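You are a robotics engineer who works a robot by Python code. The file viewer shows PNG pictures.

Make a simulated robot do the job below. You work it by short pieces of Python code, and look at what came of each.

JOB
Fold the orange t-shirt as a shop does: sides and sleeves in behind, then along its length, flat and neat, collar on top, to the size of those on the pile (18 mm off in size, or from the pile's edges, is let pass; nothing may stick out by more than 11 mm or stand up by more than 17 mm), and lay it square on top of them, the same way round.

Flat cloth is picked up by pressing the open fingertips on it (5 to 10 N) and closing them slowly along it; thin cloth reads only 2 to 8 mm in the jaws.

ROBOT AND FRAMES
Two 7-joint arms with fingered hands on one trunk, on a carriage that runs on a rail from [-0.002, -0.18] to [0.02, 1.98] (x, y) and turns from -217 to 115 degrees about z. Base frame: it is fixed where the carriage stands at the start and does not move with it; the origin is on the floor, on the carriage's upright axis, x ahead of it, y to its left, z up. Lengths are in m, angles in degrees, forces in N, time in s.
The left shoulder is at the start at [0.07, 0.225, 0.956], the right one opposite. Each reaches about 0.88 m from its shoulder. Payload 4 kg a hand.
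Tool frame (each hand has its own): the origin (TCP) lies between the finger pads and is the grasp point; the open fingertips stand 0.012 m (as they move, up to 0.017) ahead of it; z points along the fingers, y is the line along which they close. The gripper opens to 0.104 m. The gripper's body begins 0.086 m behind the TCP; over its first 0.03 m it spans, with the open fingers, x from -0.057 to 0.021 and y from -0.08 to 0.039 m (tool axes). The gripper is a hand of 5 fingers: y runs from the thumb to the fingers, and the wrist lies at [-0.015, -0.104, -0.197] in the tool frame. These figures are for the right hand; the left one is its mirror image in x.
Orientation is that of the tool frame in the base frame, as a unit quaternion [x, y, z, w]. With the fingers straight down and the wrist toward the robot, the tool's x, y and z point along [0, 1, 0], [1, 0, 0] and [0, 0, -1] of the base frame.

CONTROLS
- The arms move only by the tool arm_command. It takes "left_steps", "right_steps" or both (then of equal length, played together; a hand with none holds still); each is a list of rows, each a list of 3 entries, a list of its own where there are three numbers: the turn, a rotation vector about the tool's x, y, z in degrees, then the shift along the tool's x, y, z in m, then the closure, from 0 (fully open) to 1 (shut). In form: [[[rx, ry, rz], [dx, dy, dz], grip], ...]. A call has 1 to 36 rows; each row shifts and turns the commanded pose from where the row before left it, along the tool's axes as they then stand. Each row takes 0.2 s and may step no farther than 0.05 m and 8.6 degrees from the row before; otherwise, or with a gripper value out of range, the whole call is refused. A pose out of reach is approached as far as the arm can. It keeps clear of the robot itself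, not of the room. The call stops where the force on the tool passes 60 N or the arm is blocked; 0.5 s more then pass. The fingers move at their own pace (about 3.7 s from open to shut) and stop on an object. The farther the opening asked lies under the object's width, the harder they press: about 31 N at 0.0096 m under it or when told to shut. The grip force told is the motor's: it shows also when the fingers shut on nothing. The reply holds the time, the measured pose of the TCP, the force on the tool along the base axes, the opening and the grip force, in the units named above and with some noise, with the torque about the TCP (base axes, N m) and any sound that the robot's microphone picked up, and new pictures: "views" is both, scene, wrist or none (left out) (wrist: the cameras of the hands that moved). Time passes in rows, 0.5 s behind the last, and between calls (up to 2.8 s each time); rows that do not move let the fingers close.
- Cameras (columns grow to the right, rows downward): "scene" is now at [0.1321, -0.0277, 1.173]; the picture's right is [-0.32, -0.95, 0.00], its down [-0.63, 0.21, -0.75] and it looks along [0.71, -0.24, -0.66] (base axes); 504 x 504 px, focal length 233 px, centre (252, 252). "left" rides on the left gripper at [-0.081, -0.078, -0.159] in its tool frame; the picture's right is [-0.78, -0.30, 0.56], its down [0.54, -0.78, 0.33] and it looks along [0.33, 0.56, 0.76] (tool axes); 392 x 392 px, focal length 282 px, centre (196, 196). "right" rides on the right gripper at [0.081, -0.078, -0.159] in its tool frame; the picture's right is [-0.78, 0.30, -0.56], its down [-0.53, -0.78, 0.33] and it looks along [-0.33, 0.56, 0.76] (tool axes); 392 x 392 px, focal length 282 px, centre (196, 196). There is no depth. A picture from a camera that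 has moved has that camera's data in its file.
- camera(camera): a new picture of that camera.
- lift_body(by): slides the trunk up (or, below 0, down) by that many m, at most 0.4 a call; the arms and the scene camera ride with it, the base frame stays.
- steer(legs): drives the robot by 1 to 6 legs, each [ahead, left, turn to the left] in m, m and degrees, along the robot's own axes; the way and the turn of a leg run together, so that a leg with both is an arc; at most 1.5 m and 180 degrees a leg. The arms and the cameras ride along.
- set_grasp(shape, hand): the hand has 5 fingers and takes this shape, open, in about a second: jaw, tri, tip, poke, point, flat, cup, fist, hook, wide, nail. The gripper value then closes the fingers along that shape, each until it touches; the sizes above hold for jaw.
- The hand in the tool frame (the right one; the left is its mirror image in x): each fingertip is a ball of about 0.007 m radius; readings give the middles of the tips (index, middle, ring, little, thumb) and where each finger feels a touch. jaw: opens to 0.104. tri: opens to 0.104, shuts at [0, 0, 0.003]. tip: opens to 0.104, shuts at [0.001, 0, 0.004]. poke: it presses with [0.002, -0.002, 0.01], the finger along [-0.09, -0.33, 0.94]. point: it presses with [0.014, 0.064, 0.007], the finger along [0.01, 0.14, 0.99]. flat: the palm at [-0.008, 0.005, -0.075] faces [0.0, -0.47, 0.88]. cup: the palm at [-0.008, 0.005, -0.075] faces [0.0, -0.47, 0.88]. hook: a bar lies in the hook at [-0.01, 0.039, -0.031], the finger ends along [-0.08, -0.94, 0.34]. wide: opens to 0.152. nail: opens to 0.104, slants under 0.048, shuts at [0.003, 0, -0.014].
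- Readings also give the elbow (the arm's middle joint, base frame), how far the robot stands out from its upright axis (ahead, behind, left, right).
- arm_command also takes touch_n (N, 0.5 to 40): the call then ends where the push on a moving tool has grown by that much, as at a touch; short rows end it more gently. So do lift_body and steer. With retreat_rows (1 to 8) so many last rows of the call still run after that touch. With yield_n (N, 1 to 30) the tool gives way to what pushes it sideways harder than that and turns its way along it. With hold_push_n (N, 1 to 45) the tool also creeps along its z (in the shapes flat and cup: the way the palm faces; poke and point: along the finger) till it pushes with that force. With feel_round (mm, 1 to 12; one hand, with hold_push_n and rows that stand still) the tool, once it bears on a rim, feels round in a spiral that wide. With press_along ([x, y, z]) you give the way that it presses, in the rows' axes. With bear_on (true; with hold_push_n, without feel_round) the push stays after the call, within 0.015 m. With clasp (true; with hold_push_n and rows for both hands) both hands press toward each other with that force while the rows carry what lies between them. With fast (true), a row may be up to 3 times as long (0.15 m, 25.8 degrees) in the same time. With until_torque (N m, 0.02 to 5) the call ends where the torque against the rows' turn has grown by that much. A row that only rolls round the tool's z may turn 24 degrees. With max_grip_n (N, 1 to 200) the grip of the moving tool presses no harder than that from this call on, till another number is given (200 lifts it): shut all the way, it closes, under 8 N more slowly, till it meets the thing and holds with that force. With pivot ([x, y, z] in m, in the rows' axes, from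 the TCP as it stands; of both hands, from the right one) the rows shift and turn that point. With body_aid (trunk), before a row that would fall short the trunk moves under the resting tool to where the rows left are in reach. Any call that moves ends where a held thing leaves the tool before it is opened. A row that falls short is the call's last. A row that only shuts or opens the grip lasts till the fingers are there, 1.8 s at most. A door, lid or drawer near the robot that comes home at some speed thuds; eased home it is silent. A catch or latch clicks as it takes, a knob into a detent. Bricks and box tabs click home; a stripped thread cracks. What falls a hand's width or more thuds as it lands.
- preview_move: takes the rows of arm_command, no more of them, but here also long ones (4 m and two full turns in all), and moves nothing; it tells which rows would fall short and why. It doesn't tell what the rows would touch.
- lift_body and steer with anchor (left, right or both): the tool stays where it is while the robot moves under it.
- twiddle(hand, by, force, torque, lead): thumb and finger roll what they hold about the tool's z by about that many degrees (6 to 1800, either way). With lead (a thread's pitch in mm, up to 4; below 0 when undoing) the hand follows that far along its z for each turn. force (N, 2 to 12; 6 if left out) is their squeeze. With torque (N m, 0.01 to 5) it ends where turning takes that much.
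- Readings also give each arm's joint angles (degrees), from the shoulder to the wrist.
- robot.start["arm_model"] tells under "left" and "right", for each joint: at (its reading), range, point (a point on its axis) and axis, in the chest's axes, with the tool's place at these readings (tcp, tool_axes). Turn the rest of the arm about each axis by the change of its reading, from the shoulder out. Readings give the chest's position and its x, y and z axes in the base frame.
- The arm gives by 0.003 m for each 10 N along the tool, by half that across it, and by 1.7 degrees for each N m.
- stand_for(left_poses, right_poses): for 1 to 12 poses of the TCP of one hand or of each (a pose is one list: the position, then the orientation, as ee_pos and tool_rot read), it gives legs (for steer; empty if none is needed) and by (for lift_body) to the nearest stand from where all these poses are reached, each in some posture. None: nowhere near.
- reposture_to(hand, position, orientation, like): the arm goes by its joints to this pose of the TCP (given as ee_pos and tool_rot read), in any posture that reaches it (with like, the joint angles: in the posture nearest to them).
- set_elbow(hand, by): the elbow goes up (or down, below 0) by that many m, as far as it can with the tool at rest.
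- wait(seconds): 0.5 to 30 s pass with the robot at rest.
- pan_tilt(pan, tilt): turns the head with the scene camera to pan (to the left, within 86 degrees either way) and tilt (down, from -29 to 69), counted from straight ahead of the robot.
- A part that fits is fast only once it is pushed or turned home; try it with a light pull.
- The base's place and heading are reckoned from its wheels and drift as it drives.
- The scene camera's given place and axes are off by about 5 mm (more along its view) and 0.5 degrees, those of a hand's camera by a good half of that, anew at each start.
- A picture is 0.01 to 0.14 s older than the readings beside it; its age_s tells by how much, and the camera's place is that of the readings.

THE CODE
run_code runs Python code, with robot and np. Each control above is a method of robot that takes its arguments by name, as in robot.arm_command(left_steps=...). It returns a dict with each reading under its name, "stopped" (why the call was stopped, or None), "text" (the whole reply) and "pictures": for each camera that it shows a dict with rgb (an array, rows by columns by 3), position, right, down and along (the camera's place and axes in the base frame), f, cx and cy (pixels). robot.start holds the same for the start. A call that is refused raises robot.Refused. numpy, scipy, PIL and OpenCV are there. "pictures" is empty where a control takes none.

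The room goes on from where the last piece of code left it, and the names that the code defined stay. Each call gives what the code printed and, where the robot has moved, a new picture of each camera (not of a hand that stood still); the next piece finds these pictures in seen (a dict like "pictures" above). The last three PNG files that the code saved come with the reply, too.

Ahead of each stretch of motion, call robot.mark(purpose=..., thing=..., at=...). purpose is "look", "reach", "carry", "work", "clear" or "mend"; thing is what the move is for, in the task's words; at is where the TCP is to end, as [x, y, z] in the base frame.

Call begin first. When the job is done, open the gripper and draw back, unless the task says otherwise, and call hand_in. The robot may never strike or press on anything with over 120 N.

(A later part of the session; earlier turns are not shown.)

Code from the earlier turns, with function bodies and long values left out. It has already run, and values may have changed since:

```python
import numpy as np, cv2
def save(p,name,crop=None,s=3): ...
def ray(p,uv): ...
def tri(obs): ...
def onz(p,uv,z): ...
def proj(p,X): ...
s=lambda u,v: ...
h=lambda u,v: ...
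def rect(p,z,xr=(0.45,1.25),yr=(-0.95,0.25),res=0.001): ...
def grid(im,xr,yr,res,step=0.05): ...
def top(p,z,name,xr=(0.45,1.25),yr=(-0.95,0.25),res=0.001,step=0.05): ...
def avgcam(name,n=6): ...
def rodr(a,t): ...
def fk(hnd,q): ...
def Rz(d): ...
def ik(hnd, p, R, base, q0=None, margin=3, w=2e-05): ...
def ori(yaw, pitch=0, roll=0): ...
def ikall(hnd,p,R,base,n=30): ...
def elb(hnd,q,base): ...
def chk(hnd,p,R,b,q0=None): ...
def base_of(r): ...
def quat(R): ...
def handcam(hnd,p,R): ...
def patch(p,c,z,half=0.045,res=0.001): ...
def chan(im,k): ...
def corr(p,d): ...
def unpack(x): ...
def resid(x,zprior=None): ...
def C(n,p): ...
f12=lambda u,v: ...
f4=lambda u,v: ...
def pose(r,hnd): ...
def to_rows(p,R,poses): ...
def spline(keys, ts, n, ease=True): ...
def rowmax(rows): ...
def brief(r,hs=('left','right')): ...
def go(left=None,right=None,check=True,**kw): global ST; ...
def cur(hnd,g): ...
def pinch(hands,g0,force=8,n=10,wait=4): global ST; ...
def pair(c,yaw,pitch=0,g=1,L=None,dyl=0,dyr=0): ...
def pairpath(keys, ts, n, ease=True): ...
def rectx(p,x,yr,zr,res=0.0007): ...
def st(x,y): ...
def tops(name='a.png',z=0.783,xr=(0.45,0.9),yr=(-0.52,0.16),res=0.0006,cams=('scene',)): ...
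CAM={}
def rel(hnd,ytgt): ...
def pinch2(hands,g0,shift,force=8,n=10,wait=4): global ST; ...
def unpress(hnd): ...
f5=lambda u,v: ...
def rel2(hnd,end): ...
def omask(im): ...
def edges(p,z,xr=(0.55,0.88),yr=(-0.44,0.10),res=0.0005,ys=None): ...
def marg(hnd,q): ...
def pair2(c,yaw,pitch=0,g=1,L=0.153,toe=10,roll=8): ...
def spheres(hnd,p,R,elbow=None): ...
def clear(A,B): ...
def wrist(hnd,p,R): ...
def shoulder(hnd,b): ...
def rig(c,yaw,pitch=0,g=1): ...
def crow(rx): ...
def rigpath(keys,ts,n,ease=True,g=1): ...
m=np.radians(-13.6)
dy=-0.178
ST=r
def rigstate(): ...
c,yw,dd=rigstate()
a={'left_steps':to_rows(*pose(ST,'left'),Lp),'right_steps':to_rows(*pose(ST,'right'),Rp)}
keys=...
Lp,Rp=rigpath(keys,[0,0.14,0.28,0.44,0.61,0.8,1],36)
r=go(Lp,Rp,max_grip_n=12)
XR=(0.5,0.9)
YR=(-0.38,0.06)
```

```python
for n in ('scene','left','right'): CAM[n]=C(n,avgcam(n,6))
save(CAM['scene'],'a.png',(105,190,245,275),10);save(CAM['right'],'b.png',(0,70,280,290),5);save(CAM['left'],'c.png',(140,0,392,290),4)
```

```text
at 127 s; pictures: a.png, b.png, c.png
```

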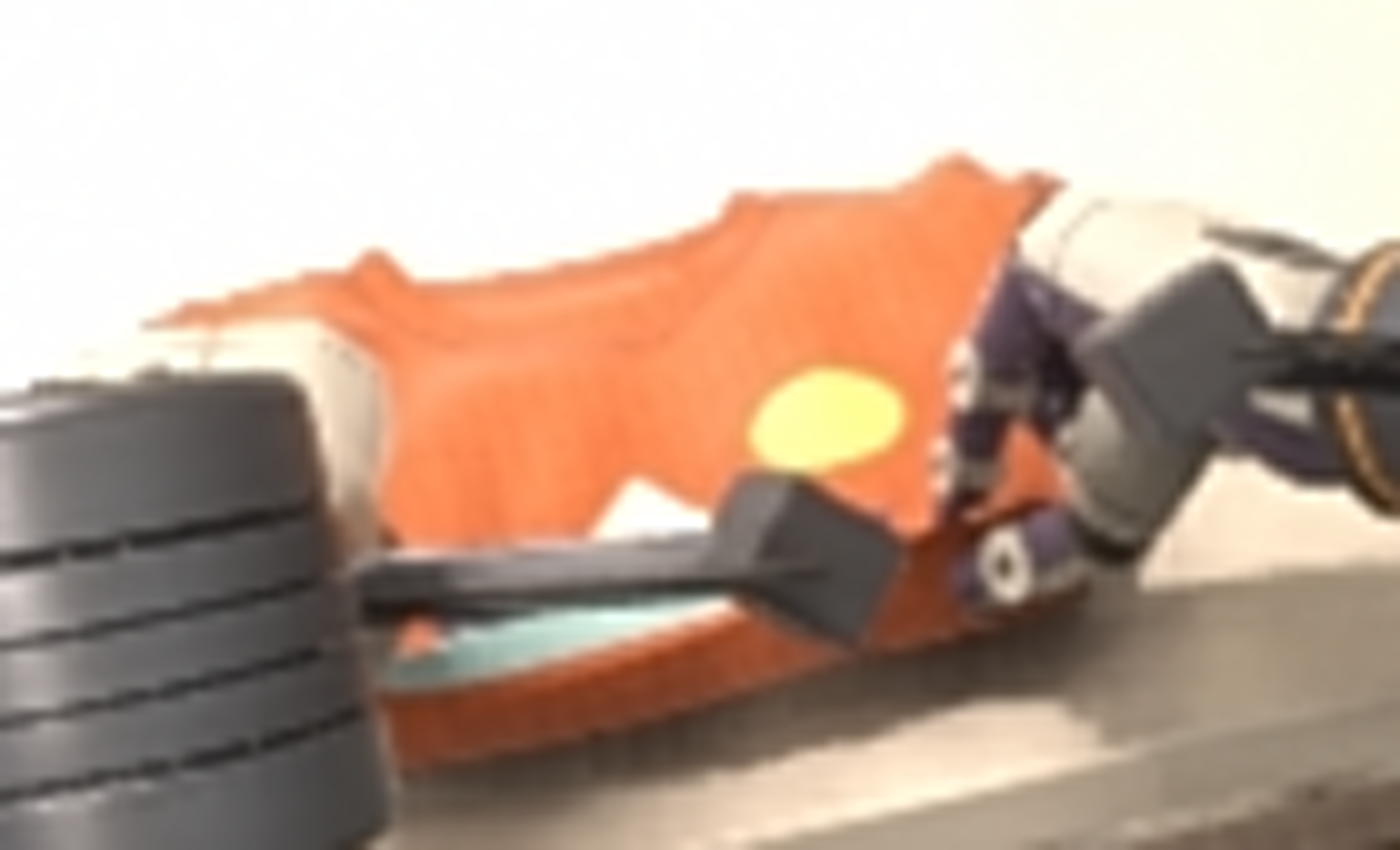

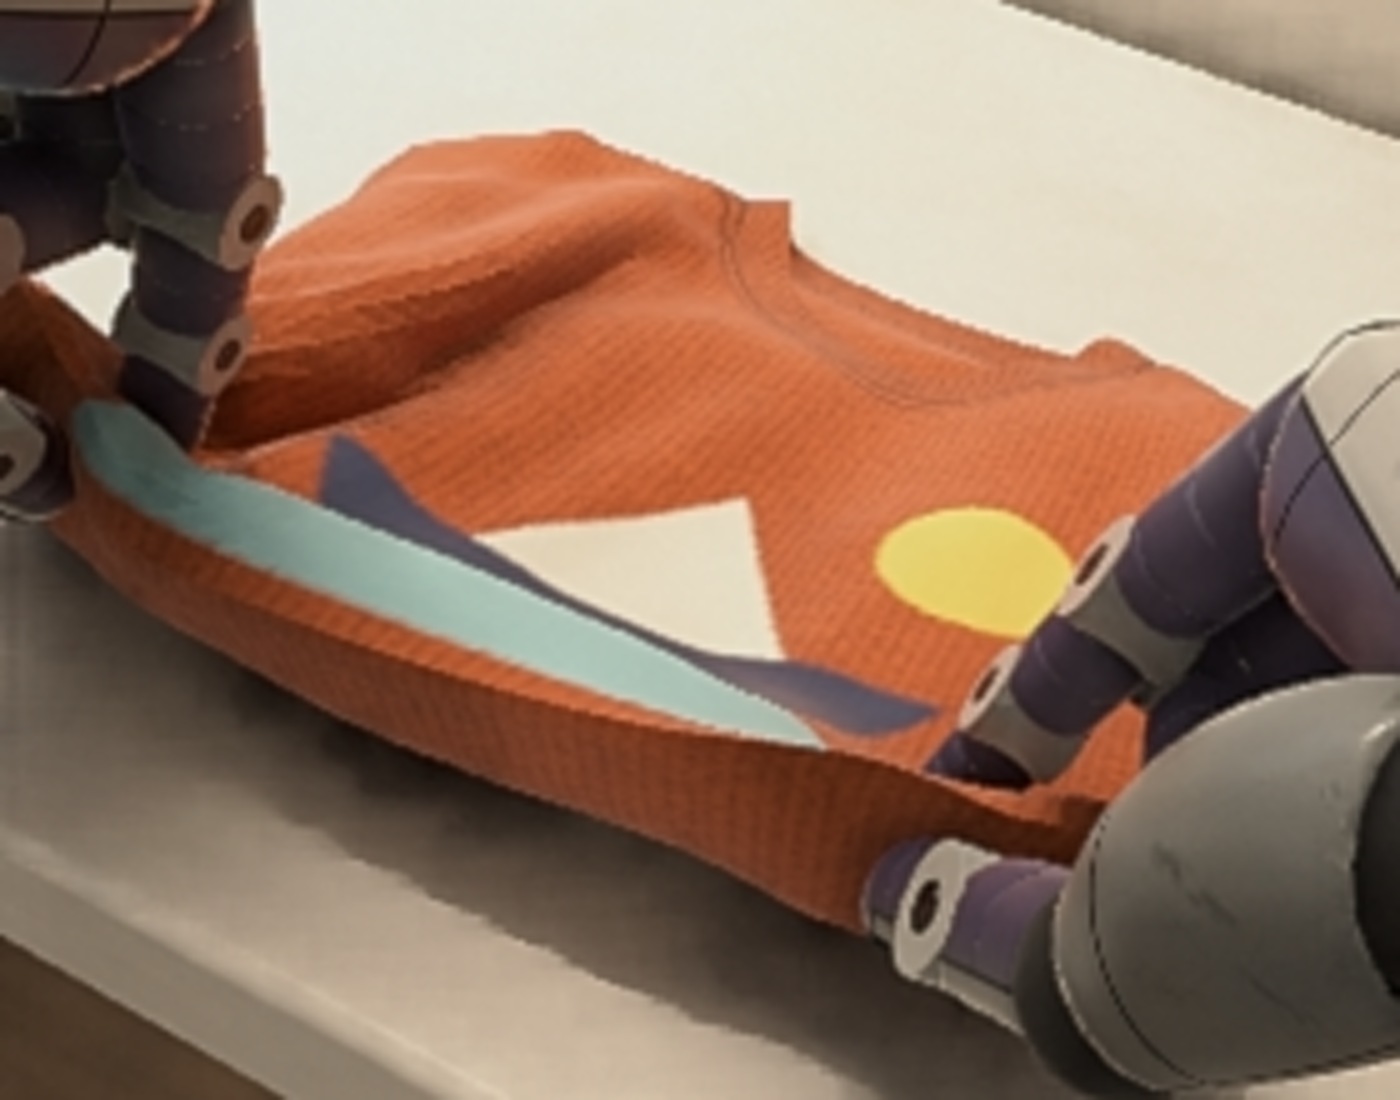

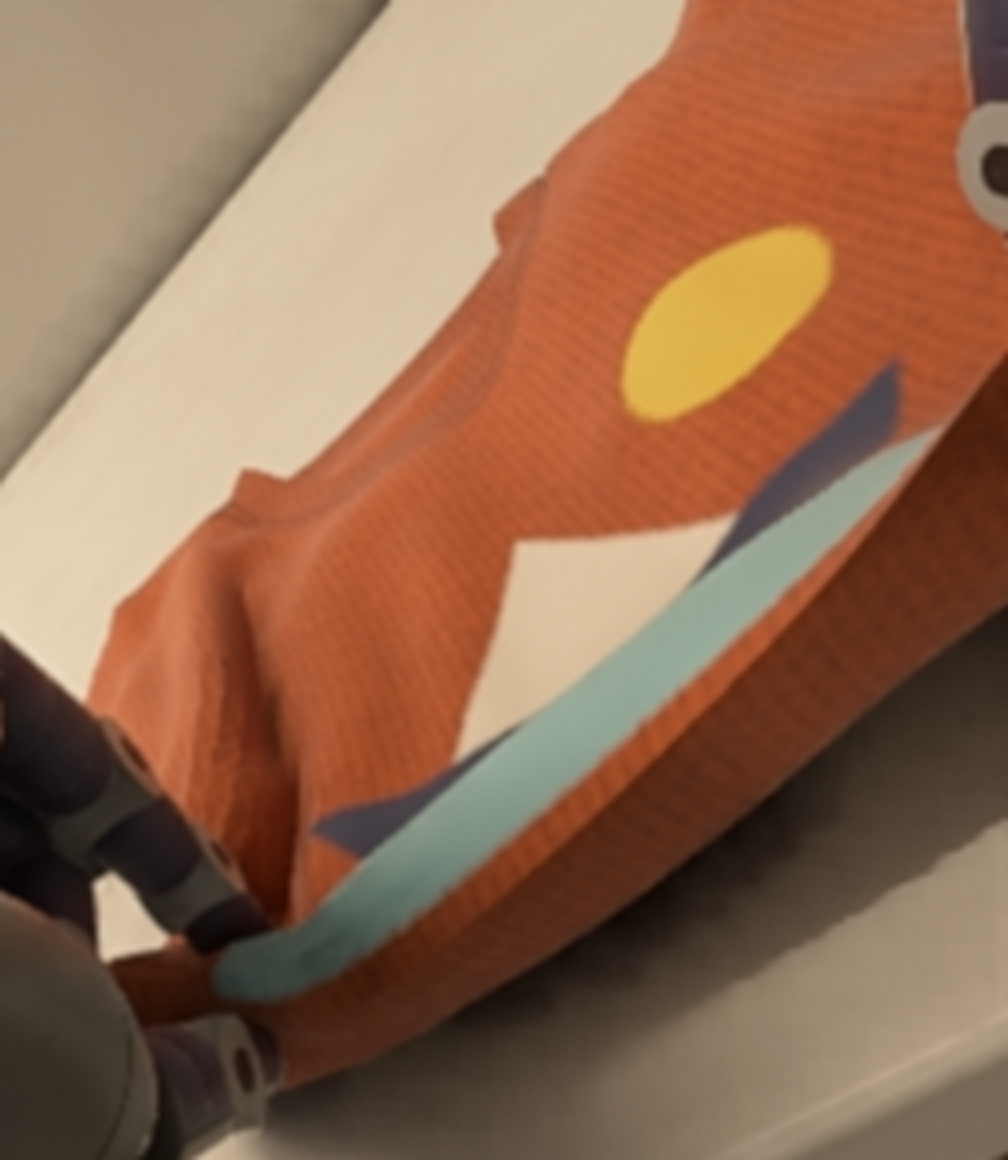

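```python
robot.mark(purpose="clear",thing="orange t-shirt",at=[0.56,-0.33,0.95])
def rel3(hnd,end,Rend):
    p,R=pose(ST,hnd);out=[(p+[-0.001,0,-0.006],R,1)]
    for i,g in enumerate([0.92,0.84,0.76,0.68,0.60]): out.append((p+[-0.001-0.004*(i+1),0,-0.006+0.0015*i],R,g))
    out+=spline([out[-1],(p+[-0.03,0,0.05],R,0.5),(np.array(end),Rend,0.5)],[0,0.35,1],11)
    return out
r=go(rel3('left',[0.58,0.02,0.95],ori(-5)),rel3('right',[0.58,-0.32,0.95],ori(5)));brief(r)
tops(cams=('scene','left','right'),z=0.797,xr=XR,yr=YR,res=0.0005)
```

```text
t 130.5 stopped: None base [-0.0002, -0.1744, -0.5] 0.9554
left [0.5795 0.0194 0.9502] yaw -4.9 z [ 0.003 -0.003 -1.   ] F [-0.1, -0.2, -0.3] T [0.03, -0.05, 0.02] w 0.0507 gf 0.1 q [107.7, 47.8, -80.0, 101.3, 78.2, -85.9, 49.0]
    tips [[0.0001, 0.0332, 0.0042], [0.0093, -0.0044, -0.0472], [0.0243, -0.0069, -0.0549], [0.0362, -0.0086, -0.0617], [-0.0005, -0.0336, 0.0032]]
right [ 0.5804 -0.3193  0.9509] yaw 5.1 z [-0.003 -0.    -1.   ] F [0.2, 0.0, -0.4] T [0.0, 0.01, -0.01] w 0.0513 gf 0.1 q [99.6, 38.1, -69.0, 99.3, 71.5, -93.8, 51.9]
    tips [[-0.0002, 0.0325, 0.0045], [-0.0092, -0.0033, -0.0466], [-0.0251, -0.007, -0.0546], [-0.0357, -0.0083, -0.0623], [-0.0002, -0.0335, 0.0042]]
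at 131 s; pictures: scene, right, left, a.png, b.png, c.png
```

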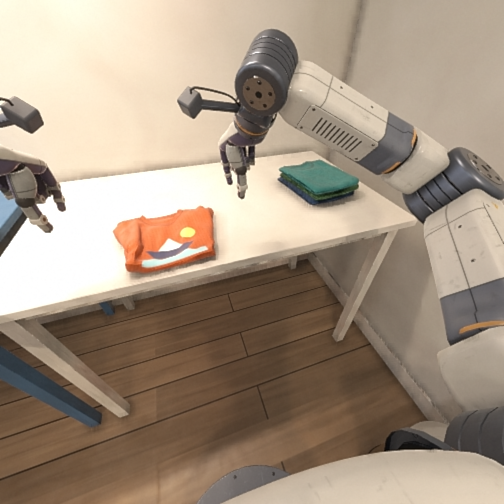

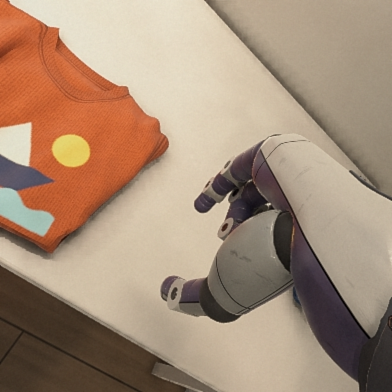

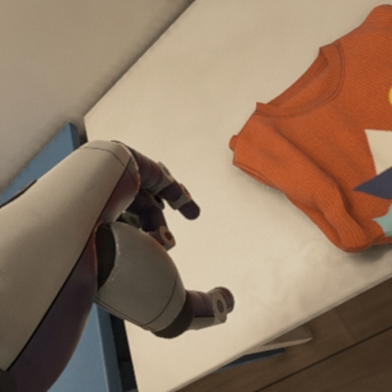

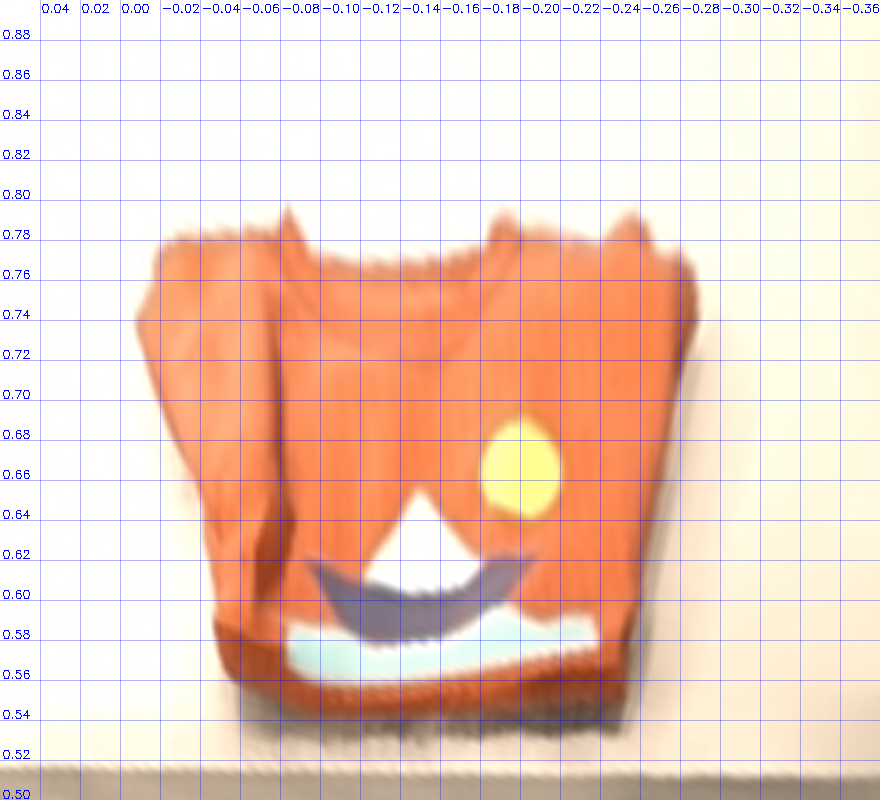

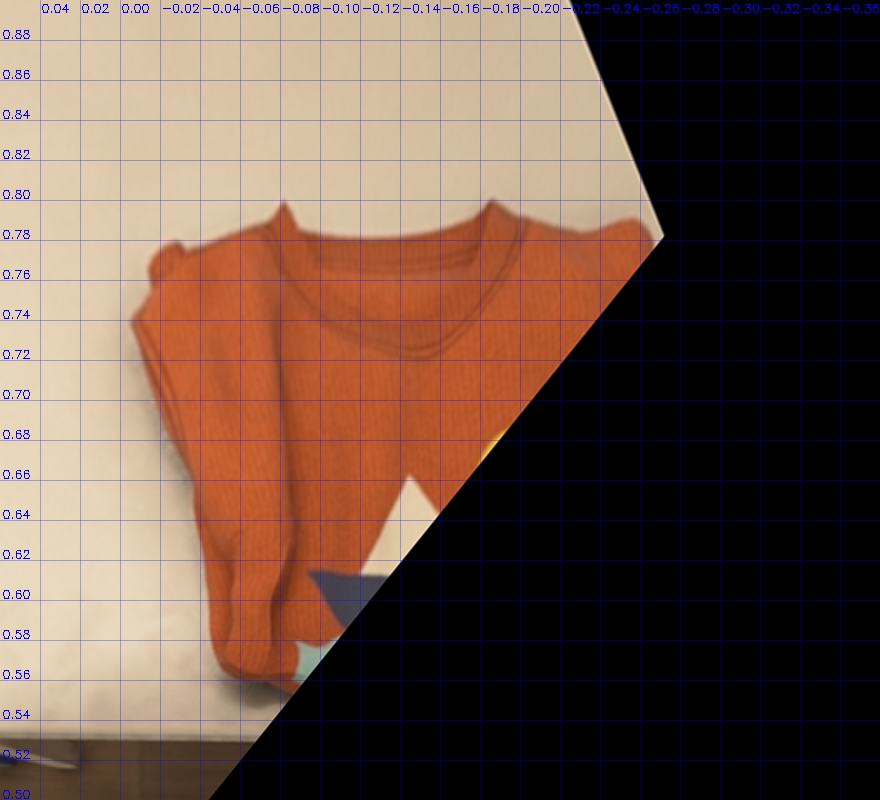

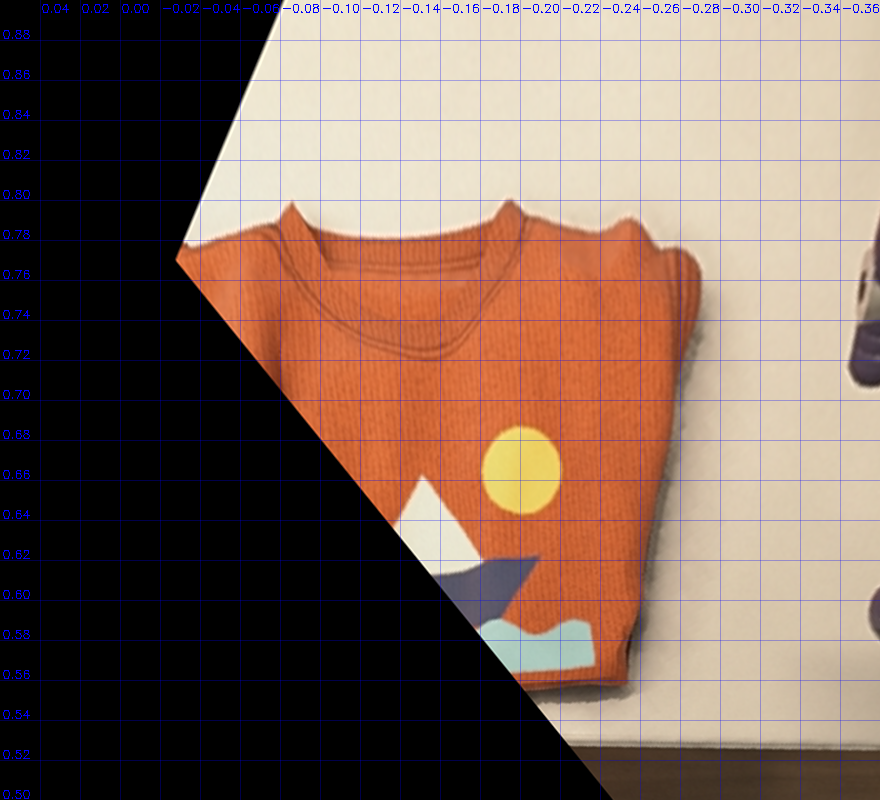

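```python
for n in ('scene','left','right'): CAM[n]=C(n,avgcam(n,8))
save(CAM['scene'],'a.png',(100,195,230,285),10);save(CAM['right'],'b.png',(0,0,200,270),5);save(CAM['left'],'c.png',(210,10,392,270),5)
import shutil;print(shutil.which('gcc'),shutil.which('cc'),shutil.which('clang'))
try:
    import numba;print('numba',numba.__version__)
except Exception as e: print(e)
```

```text
None None None
No module named 'numba'
at 131 s; pictures: a.png, b.png, c.png
```

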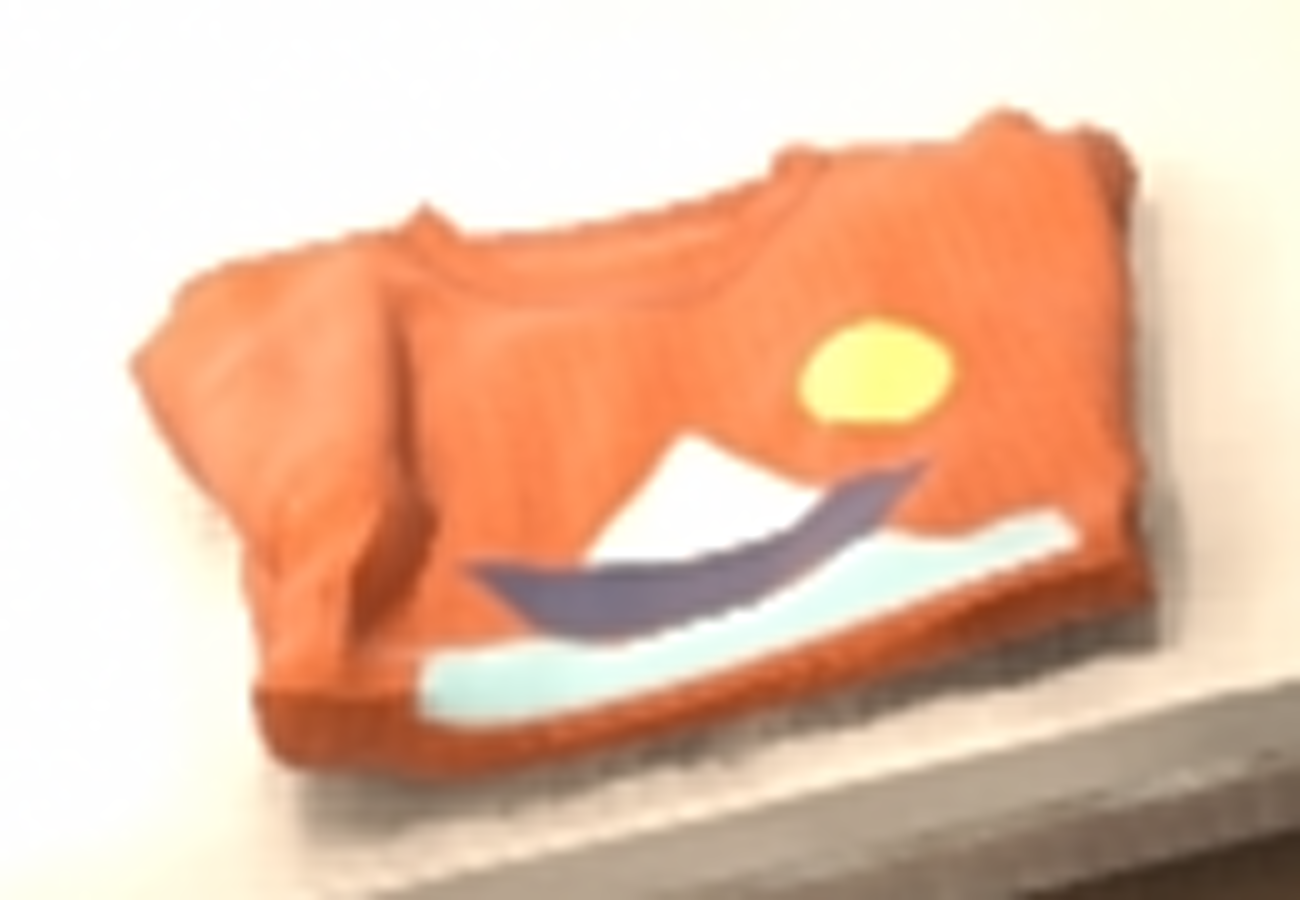

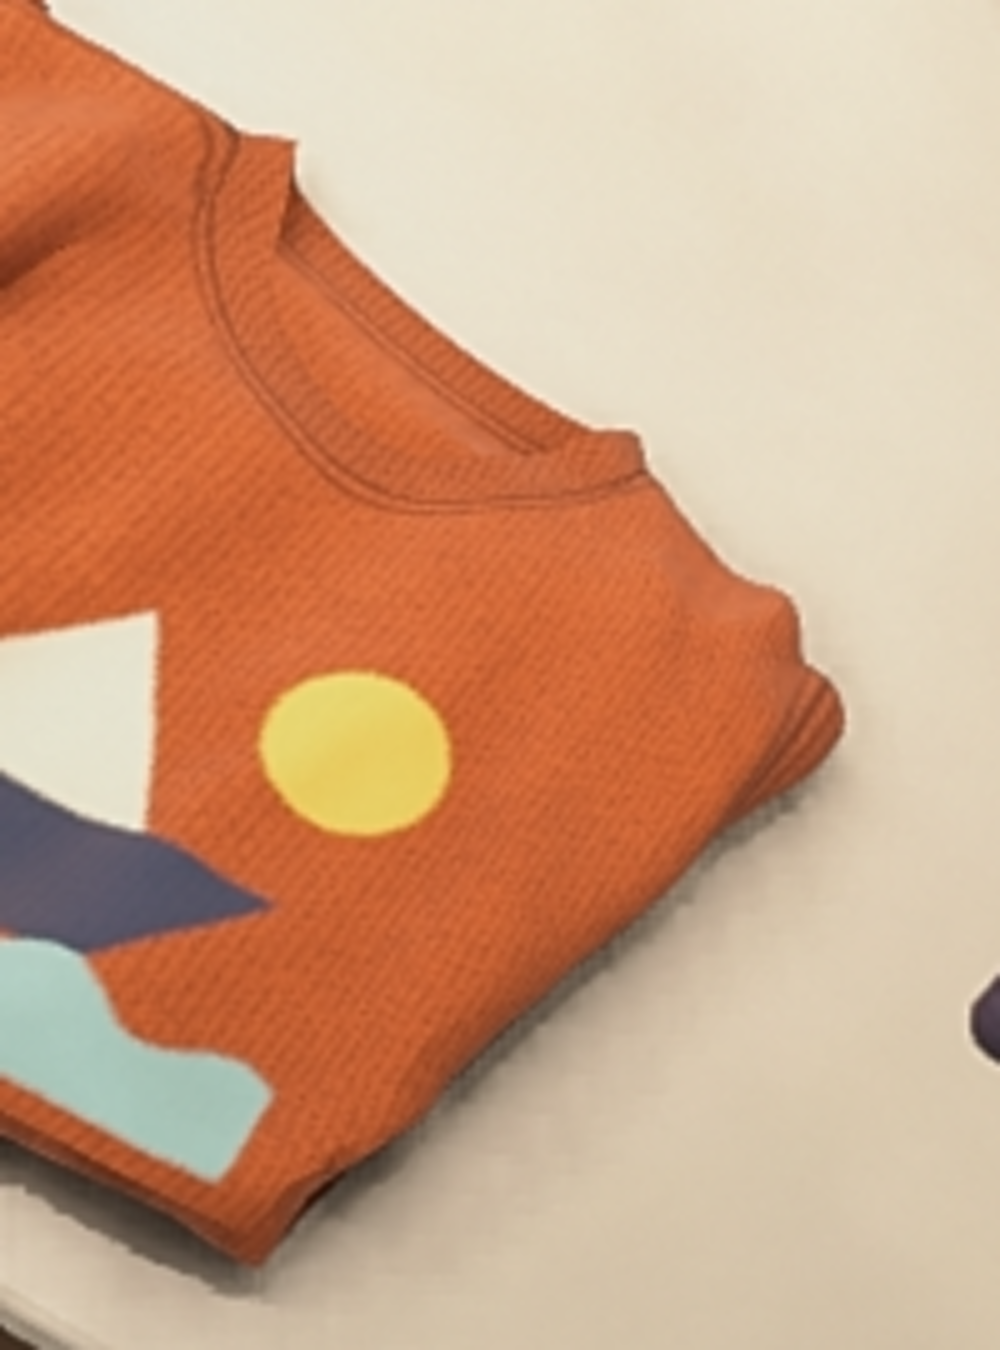

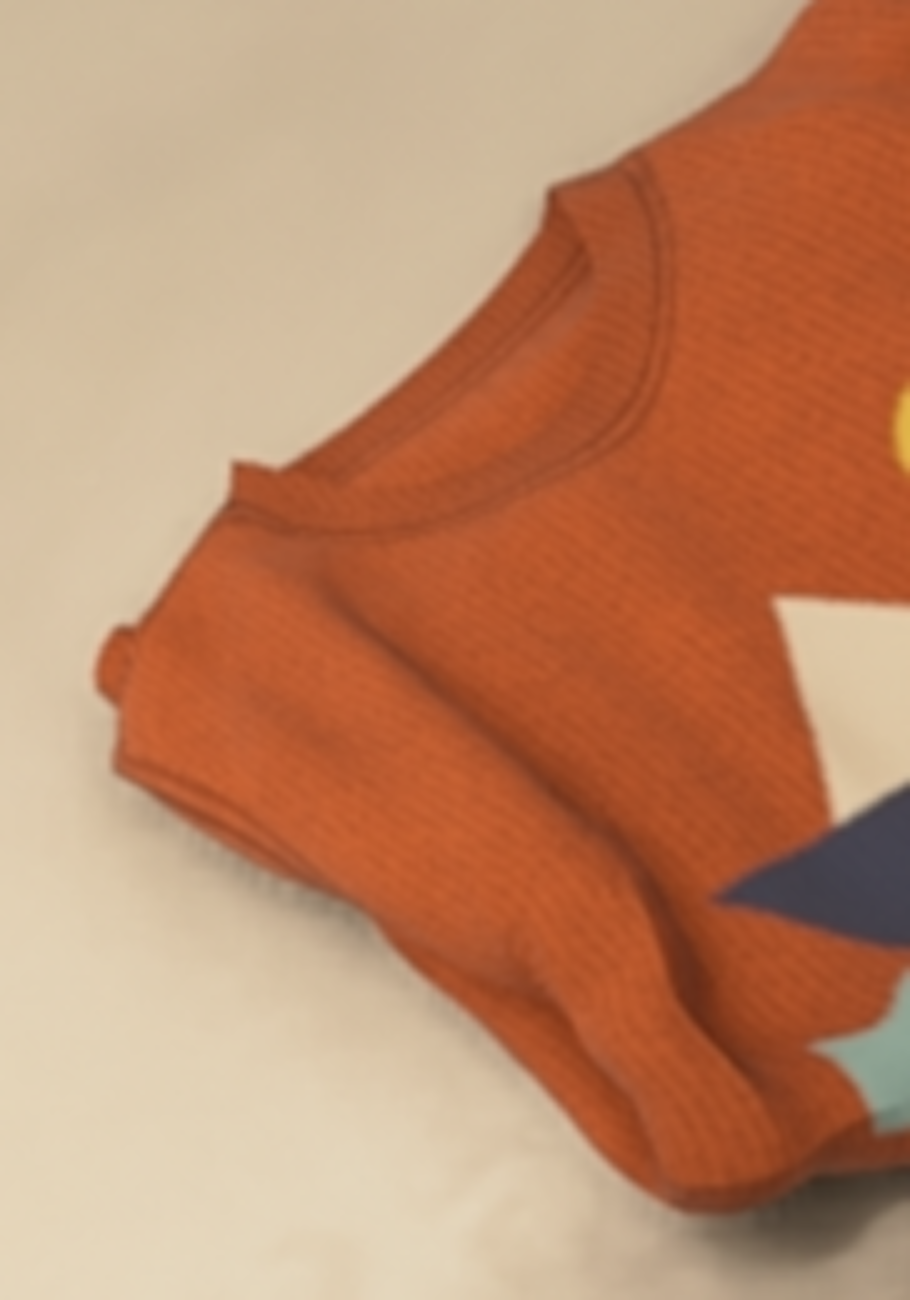

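```python
tg=np.array([0.794,-0.246,0.7965])
robot.mark(purpose="mend",thing="orange t-shirt",at=tg.round(3).tolist())
Rg=ori(8,0.3)
r=go(right=spline([cur('right',.5),(np.array([0.76,-0.256,0.885]),ori(8),0.68),(tg+[0,0,0.03],Rg,0.7),(tg,Rg,0.7)],[0,0.5,0.8,1],13),max_grip_n=14);brief(r,('right',))
CAM['right']=C('right',avgcam('right',3));save(CAM['right'],'a.png',(60,130,300,370),4)
```

```text
t 133.7 stopped: None base [-0.0002, -0.1744, -0.5] 0.9585
right [ 0.7941 -0.2462  0.7965] yaw 7.9 z [ 0.003 -0.003 -1.   ] F [0.1, 0.1, 1.2] T [-0.03, 0.05, 0.0] w 0.03 gf 0.0 q [88.7, 5.6, -75.4, 36.7, 62.8, -63.2, 24.4]
    tips [[-0.0001, 0.024, 0.0038], [-0.0092, -0.0033, -0.0466], [-0.025, -0.0078, -0.0552], [-0.0357, -0.0083, -0.0623], [0.0, -0.0248, 0.0031]]
at 134 s; pictures: scene, right, a.png
```

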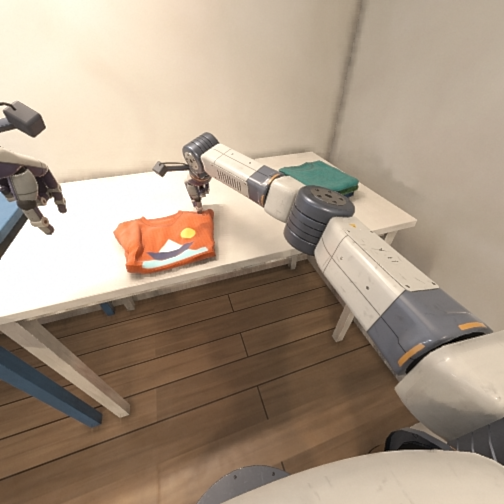

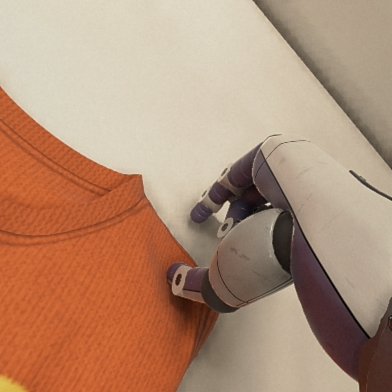

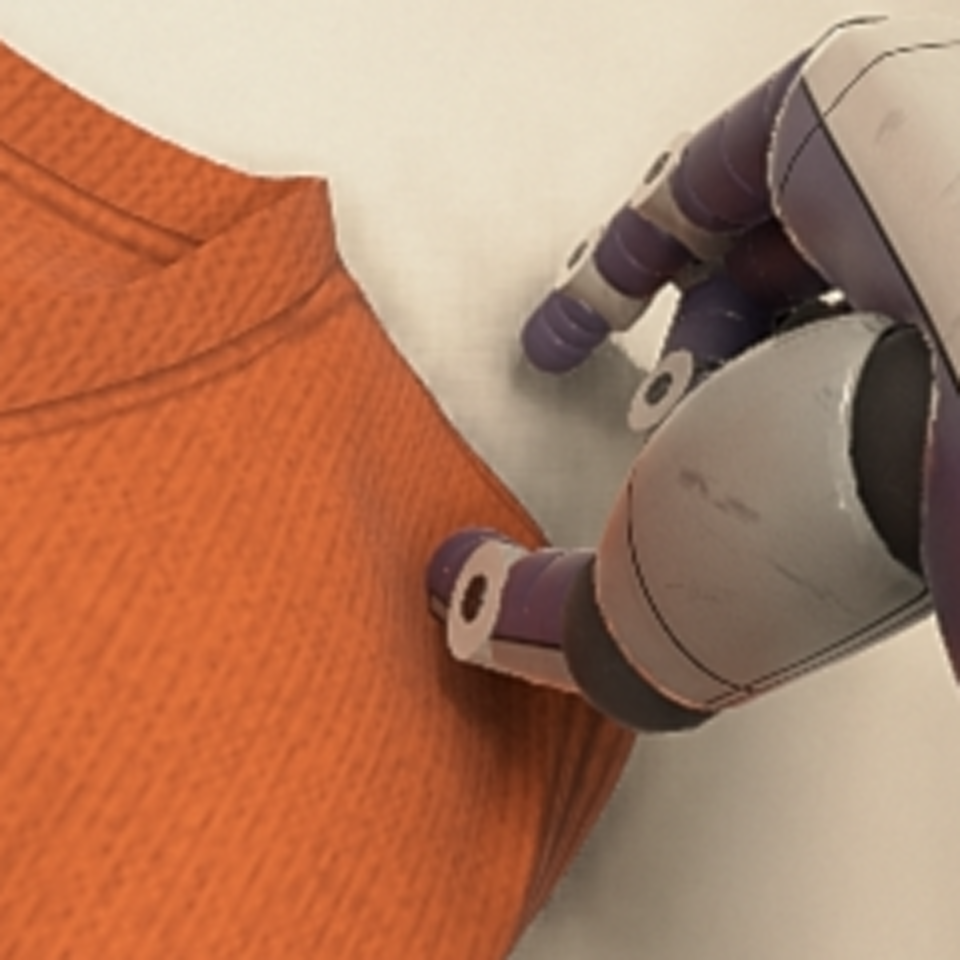

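```python
rows=[[[2,0,0],[0,0,0.0005],0.7],[[2,0,0],[0,0,0.0005],0.7],[[0,0,0],[0,0,0],0.7]]+[[[0,0,0],[0,-0.0026,0],float(g)] for g in np.linspace(0.7,1,7)[1:]]+[[[0,0,0],[0,0,0],1.0]]*3
r=robot.arm_command(right_steps=rows,hold_push_n=4,views='none');ST=r;brief(r,('right',))
p,R=pose(ST,'right');ST['right_ee_pos']=(p-[0,0,0.002]).tolist()
r=go(right=spline([cur('right',1),(p+[0.004,-0.004,0.02],ori(8),1),(p+[0.02,-0.02,0.045],ori(8,5),1)],[0,0.4,1],6));brief(r,('right',))
for n in ('scene','left','right'): CAM[n]=C(n,avgcam(n,3))
save(CAM['scene'],'a.png',(100,175,240,285),9);save(CAM['right'],'b.png',(0,100,292,392),4);save(CAM['left'],'c.png',(210,0,392,270),4)
```

```text
t 136.6 stopped: None base [-0.0002, -0.1744, -0.5] 0.9585
right [ 0.7777 -0.2476  0.7931] yaw 7.9 z [-0.06  -0.011 -0.998] F [0.8, 1.1, 4.5] T [0.01, 0.03, -0.01] w 0.0 gf 13.8 q [88.5, 6.5, -74.8, 38.8, 63.7, -67.4, 24.7]
    tips [[0.0025, 0.0024, 0.0036], [-0.0093, -0.0037, -0.0508], [-0.0248, -0.007, -0.0582], [-0.0371, -0.008, -0.0641], [-0.0011, -0.0048, 0.0048]]
    left_mean force [0.12, -0.25, -0.29]
    right_mean force [0.93, 0.82, 5.01]
t 138.5 stopped: None base [-0.0002, -0.1744, -0.5] 0.9585
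right [ 0.7986 -0.268   0.8372] yaw 8.0 z [ 0.083  0.01  -0.997] F [0.0, 0.3, -0.2] T [-0.04, -0.01, -0.03] w 0.0 gf 3.2 q [90.1, 11.0, -73.4, 44.3, 60.5, -63.5, 26.2]
    tips [[0.0026, 0.0051, 0.0054], [-0.0089, -0.0029, -0.052], [-0.0252, -0.0055, -0.0606], [-0.0354, -0.0075, -0.0659], [-0.0009, -0.0058, 0.0031]]
at 139 s; pictures: scene, right, a.png, b.png, c.png
```

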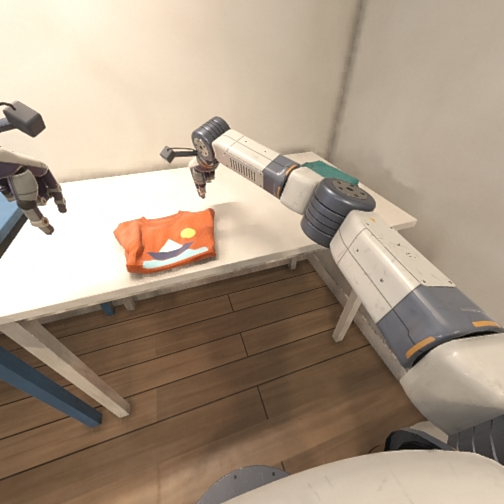

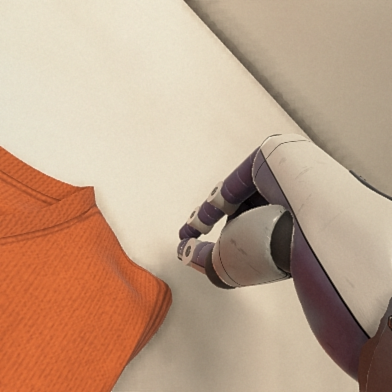

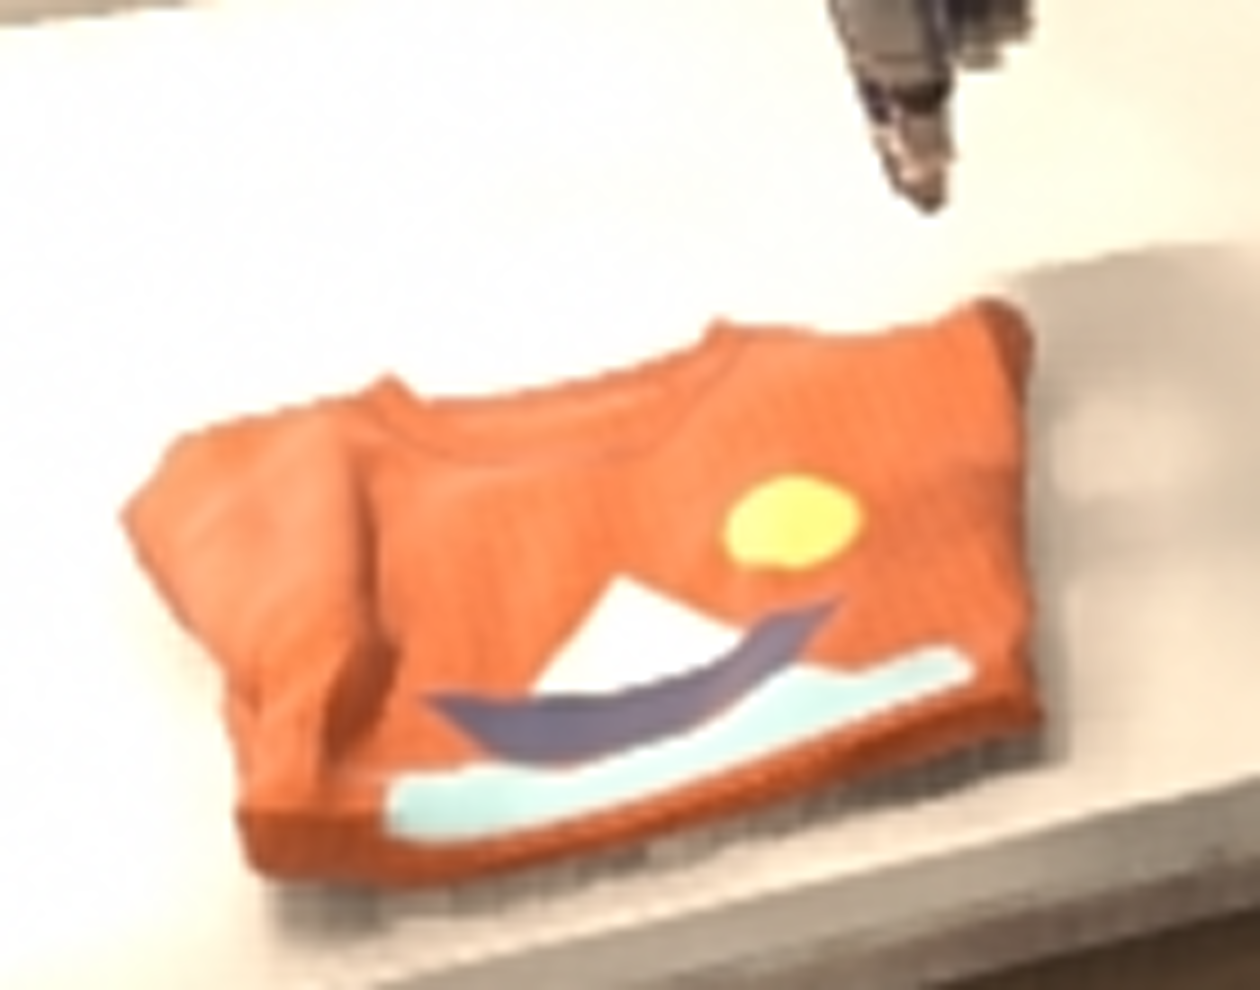

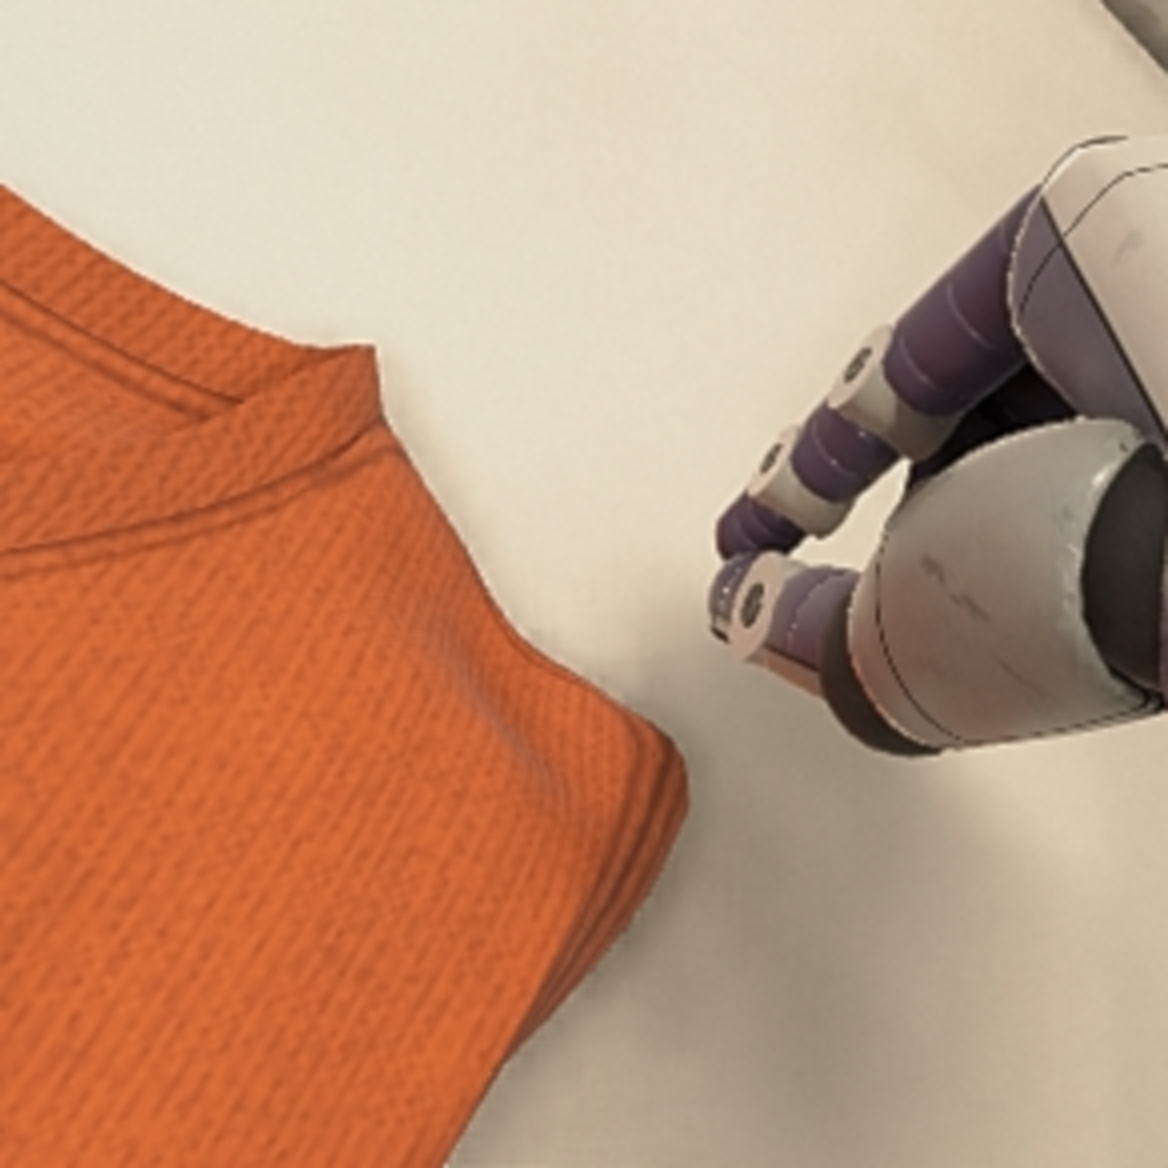

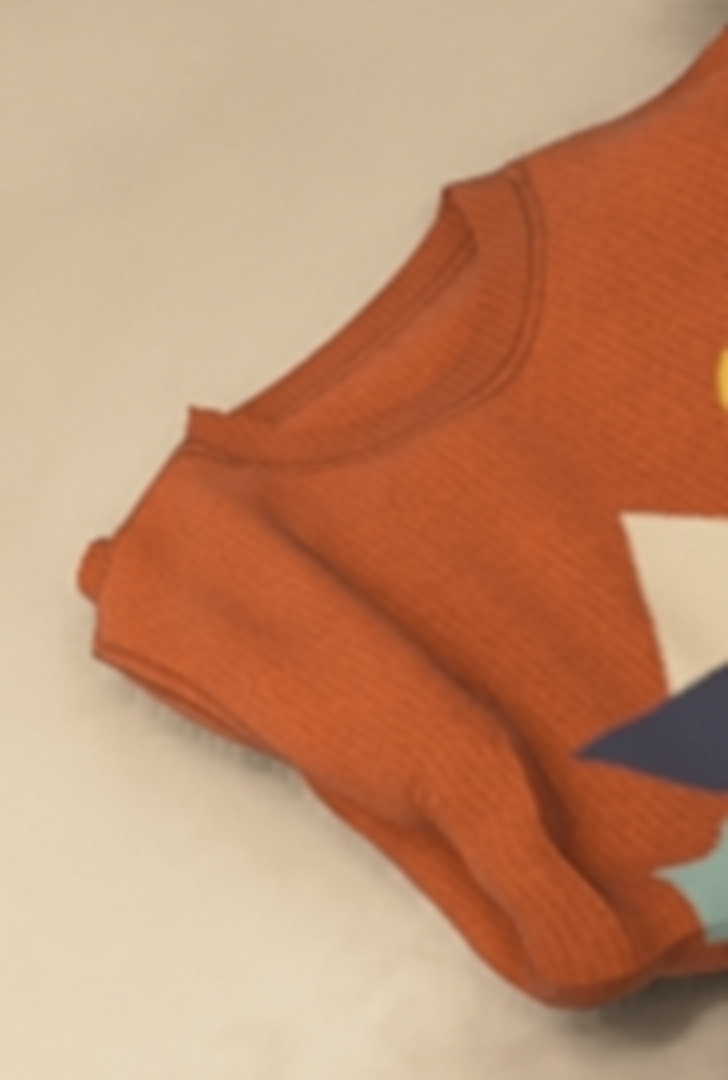

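```python
tg=np.array([0.733,-0.273,0.797]);Rg=ori(-10,0.5)
robot.mark(purpose="mend",thing="orange t-shirt",at=tg.round(3).tolist())
r=go(right=spline([cur('right',1),(np.array([0.745,-0.273,0.84]),Rg,0.55),(tg+[0,0,0.025],Rg,0.55),(tg,Rg,0.55)],[0,0.55,0.75,1],13),views='none');brief(r,('right',))
r=pinch(['right'],0.55,force=7,n=9);brief(r,('right',))
p,R=pose(ST,'right');ST['right_ee_pos']=(p-[0,0,0.005]).tolist()
r=go(right=spline([cur('right',1),(p+[0.0,0.004,0.03],ori(-10),1),(p+[-0.01,0.03,0.11],ori(-5,5),1)],[0,0.35,1],8));brief(r,('right',))
for n in ('scene','left','right'): CAM[n]=C(n,avgcam(n,3))
save(CAM['scene'],'a.png',(100,145,240,285),7)
```

```text
t 141.5 stopped: None base [-0.0002, -0.1744, -0.5] 0.9586
right [ 0.7332 -0.2735  0.7974] yaw -9.8 z [ 0.006  0.002 -1.   ] F [-0.1, 0.2, 0.6] T [-0.02, 0.03, 0.0] w 0.0462 gf 0.1 q [87.1, 17.9, -78.0, 65.9, 51.9, -77.9, 57.5]
    tips [[-0.0001, 0.0304, 0.0042], [-0.0096, -0.0034, -0.0477], [-0.0254, -0.0069, -0.0554], [-0.0366, -0.0078, -0.0618], [0.0001, -0.0309, 0.0034]]
t 146.1 stopped: None base [-0.0002, -0.1744, -0.5] 0.9586
right [ 0.7328 -0.2727  0.7941] yaw -9.8 z [ 0.01   0.006 -1.   ] F [-0.6, 0.5, 7.2] T [0.01, 0.03, -0.01] w 0.0111 gf 14.2 q [86.6, 18.0, -77.9, 66.1, 51.4, -77.6, 57.8]
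    tips [[0.0019, 0.0102, 0.0032], [-0.0091, -0.0024, -0.0591], [-0.026, -0.0041, -0.0648], [-0.0374, -0.0054, -0.0702], [0.0001, -0.0098, 0.0023]]
    left_mean force [-0.01, -0.17, -0.31]
    right_mean force [-0.3, 0.27, 6.04]
t 148.2 stopped: None base [-0.0002, -0.1744, -0.5] 0.9581
right [ 0.7234 -0.2425  0.9042] yaw -5.0 z [ 0.082 -0.009 -0.997] F [0.1, 0.2, -0.6] T [-0.03, 0.0, -0.01] w 0.0102 gf 13.8 q [95.6, 15.4, -74.7, 66.8, 54.4, -82.9, 53.2]
    tips [[0.0019, 0.0102, 0.0032], [-0.0091, -0.0024, -0.0591], [-0.026, -0.0041, -0.0648], [-0.0374, -0.0054, -0.0702], [-0.0004, -0.0097, 0.0009]]
at 149 s; pictures: scene, right, a.png
```

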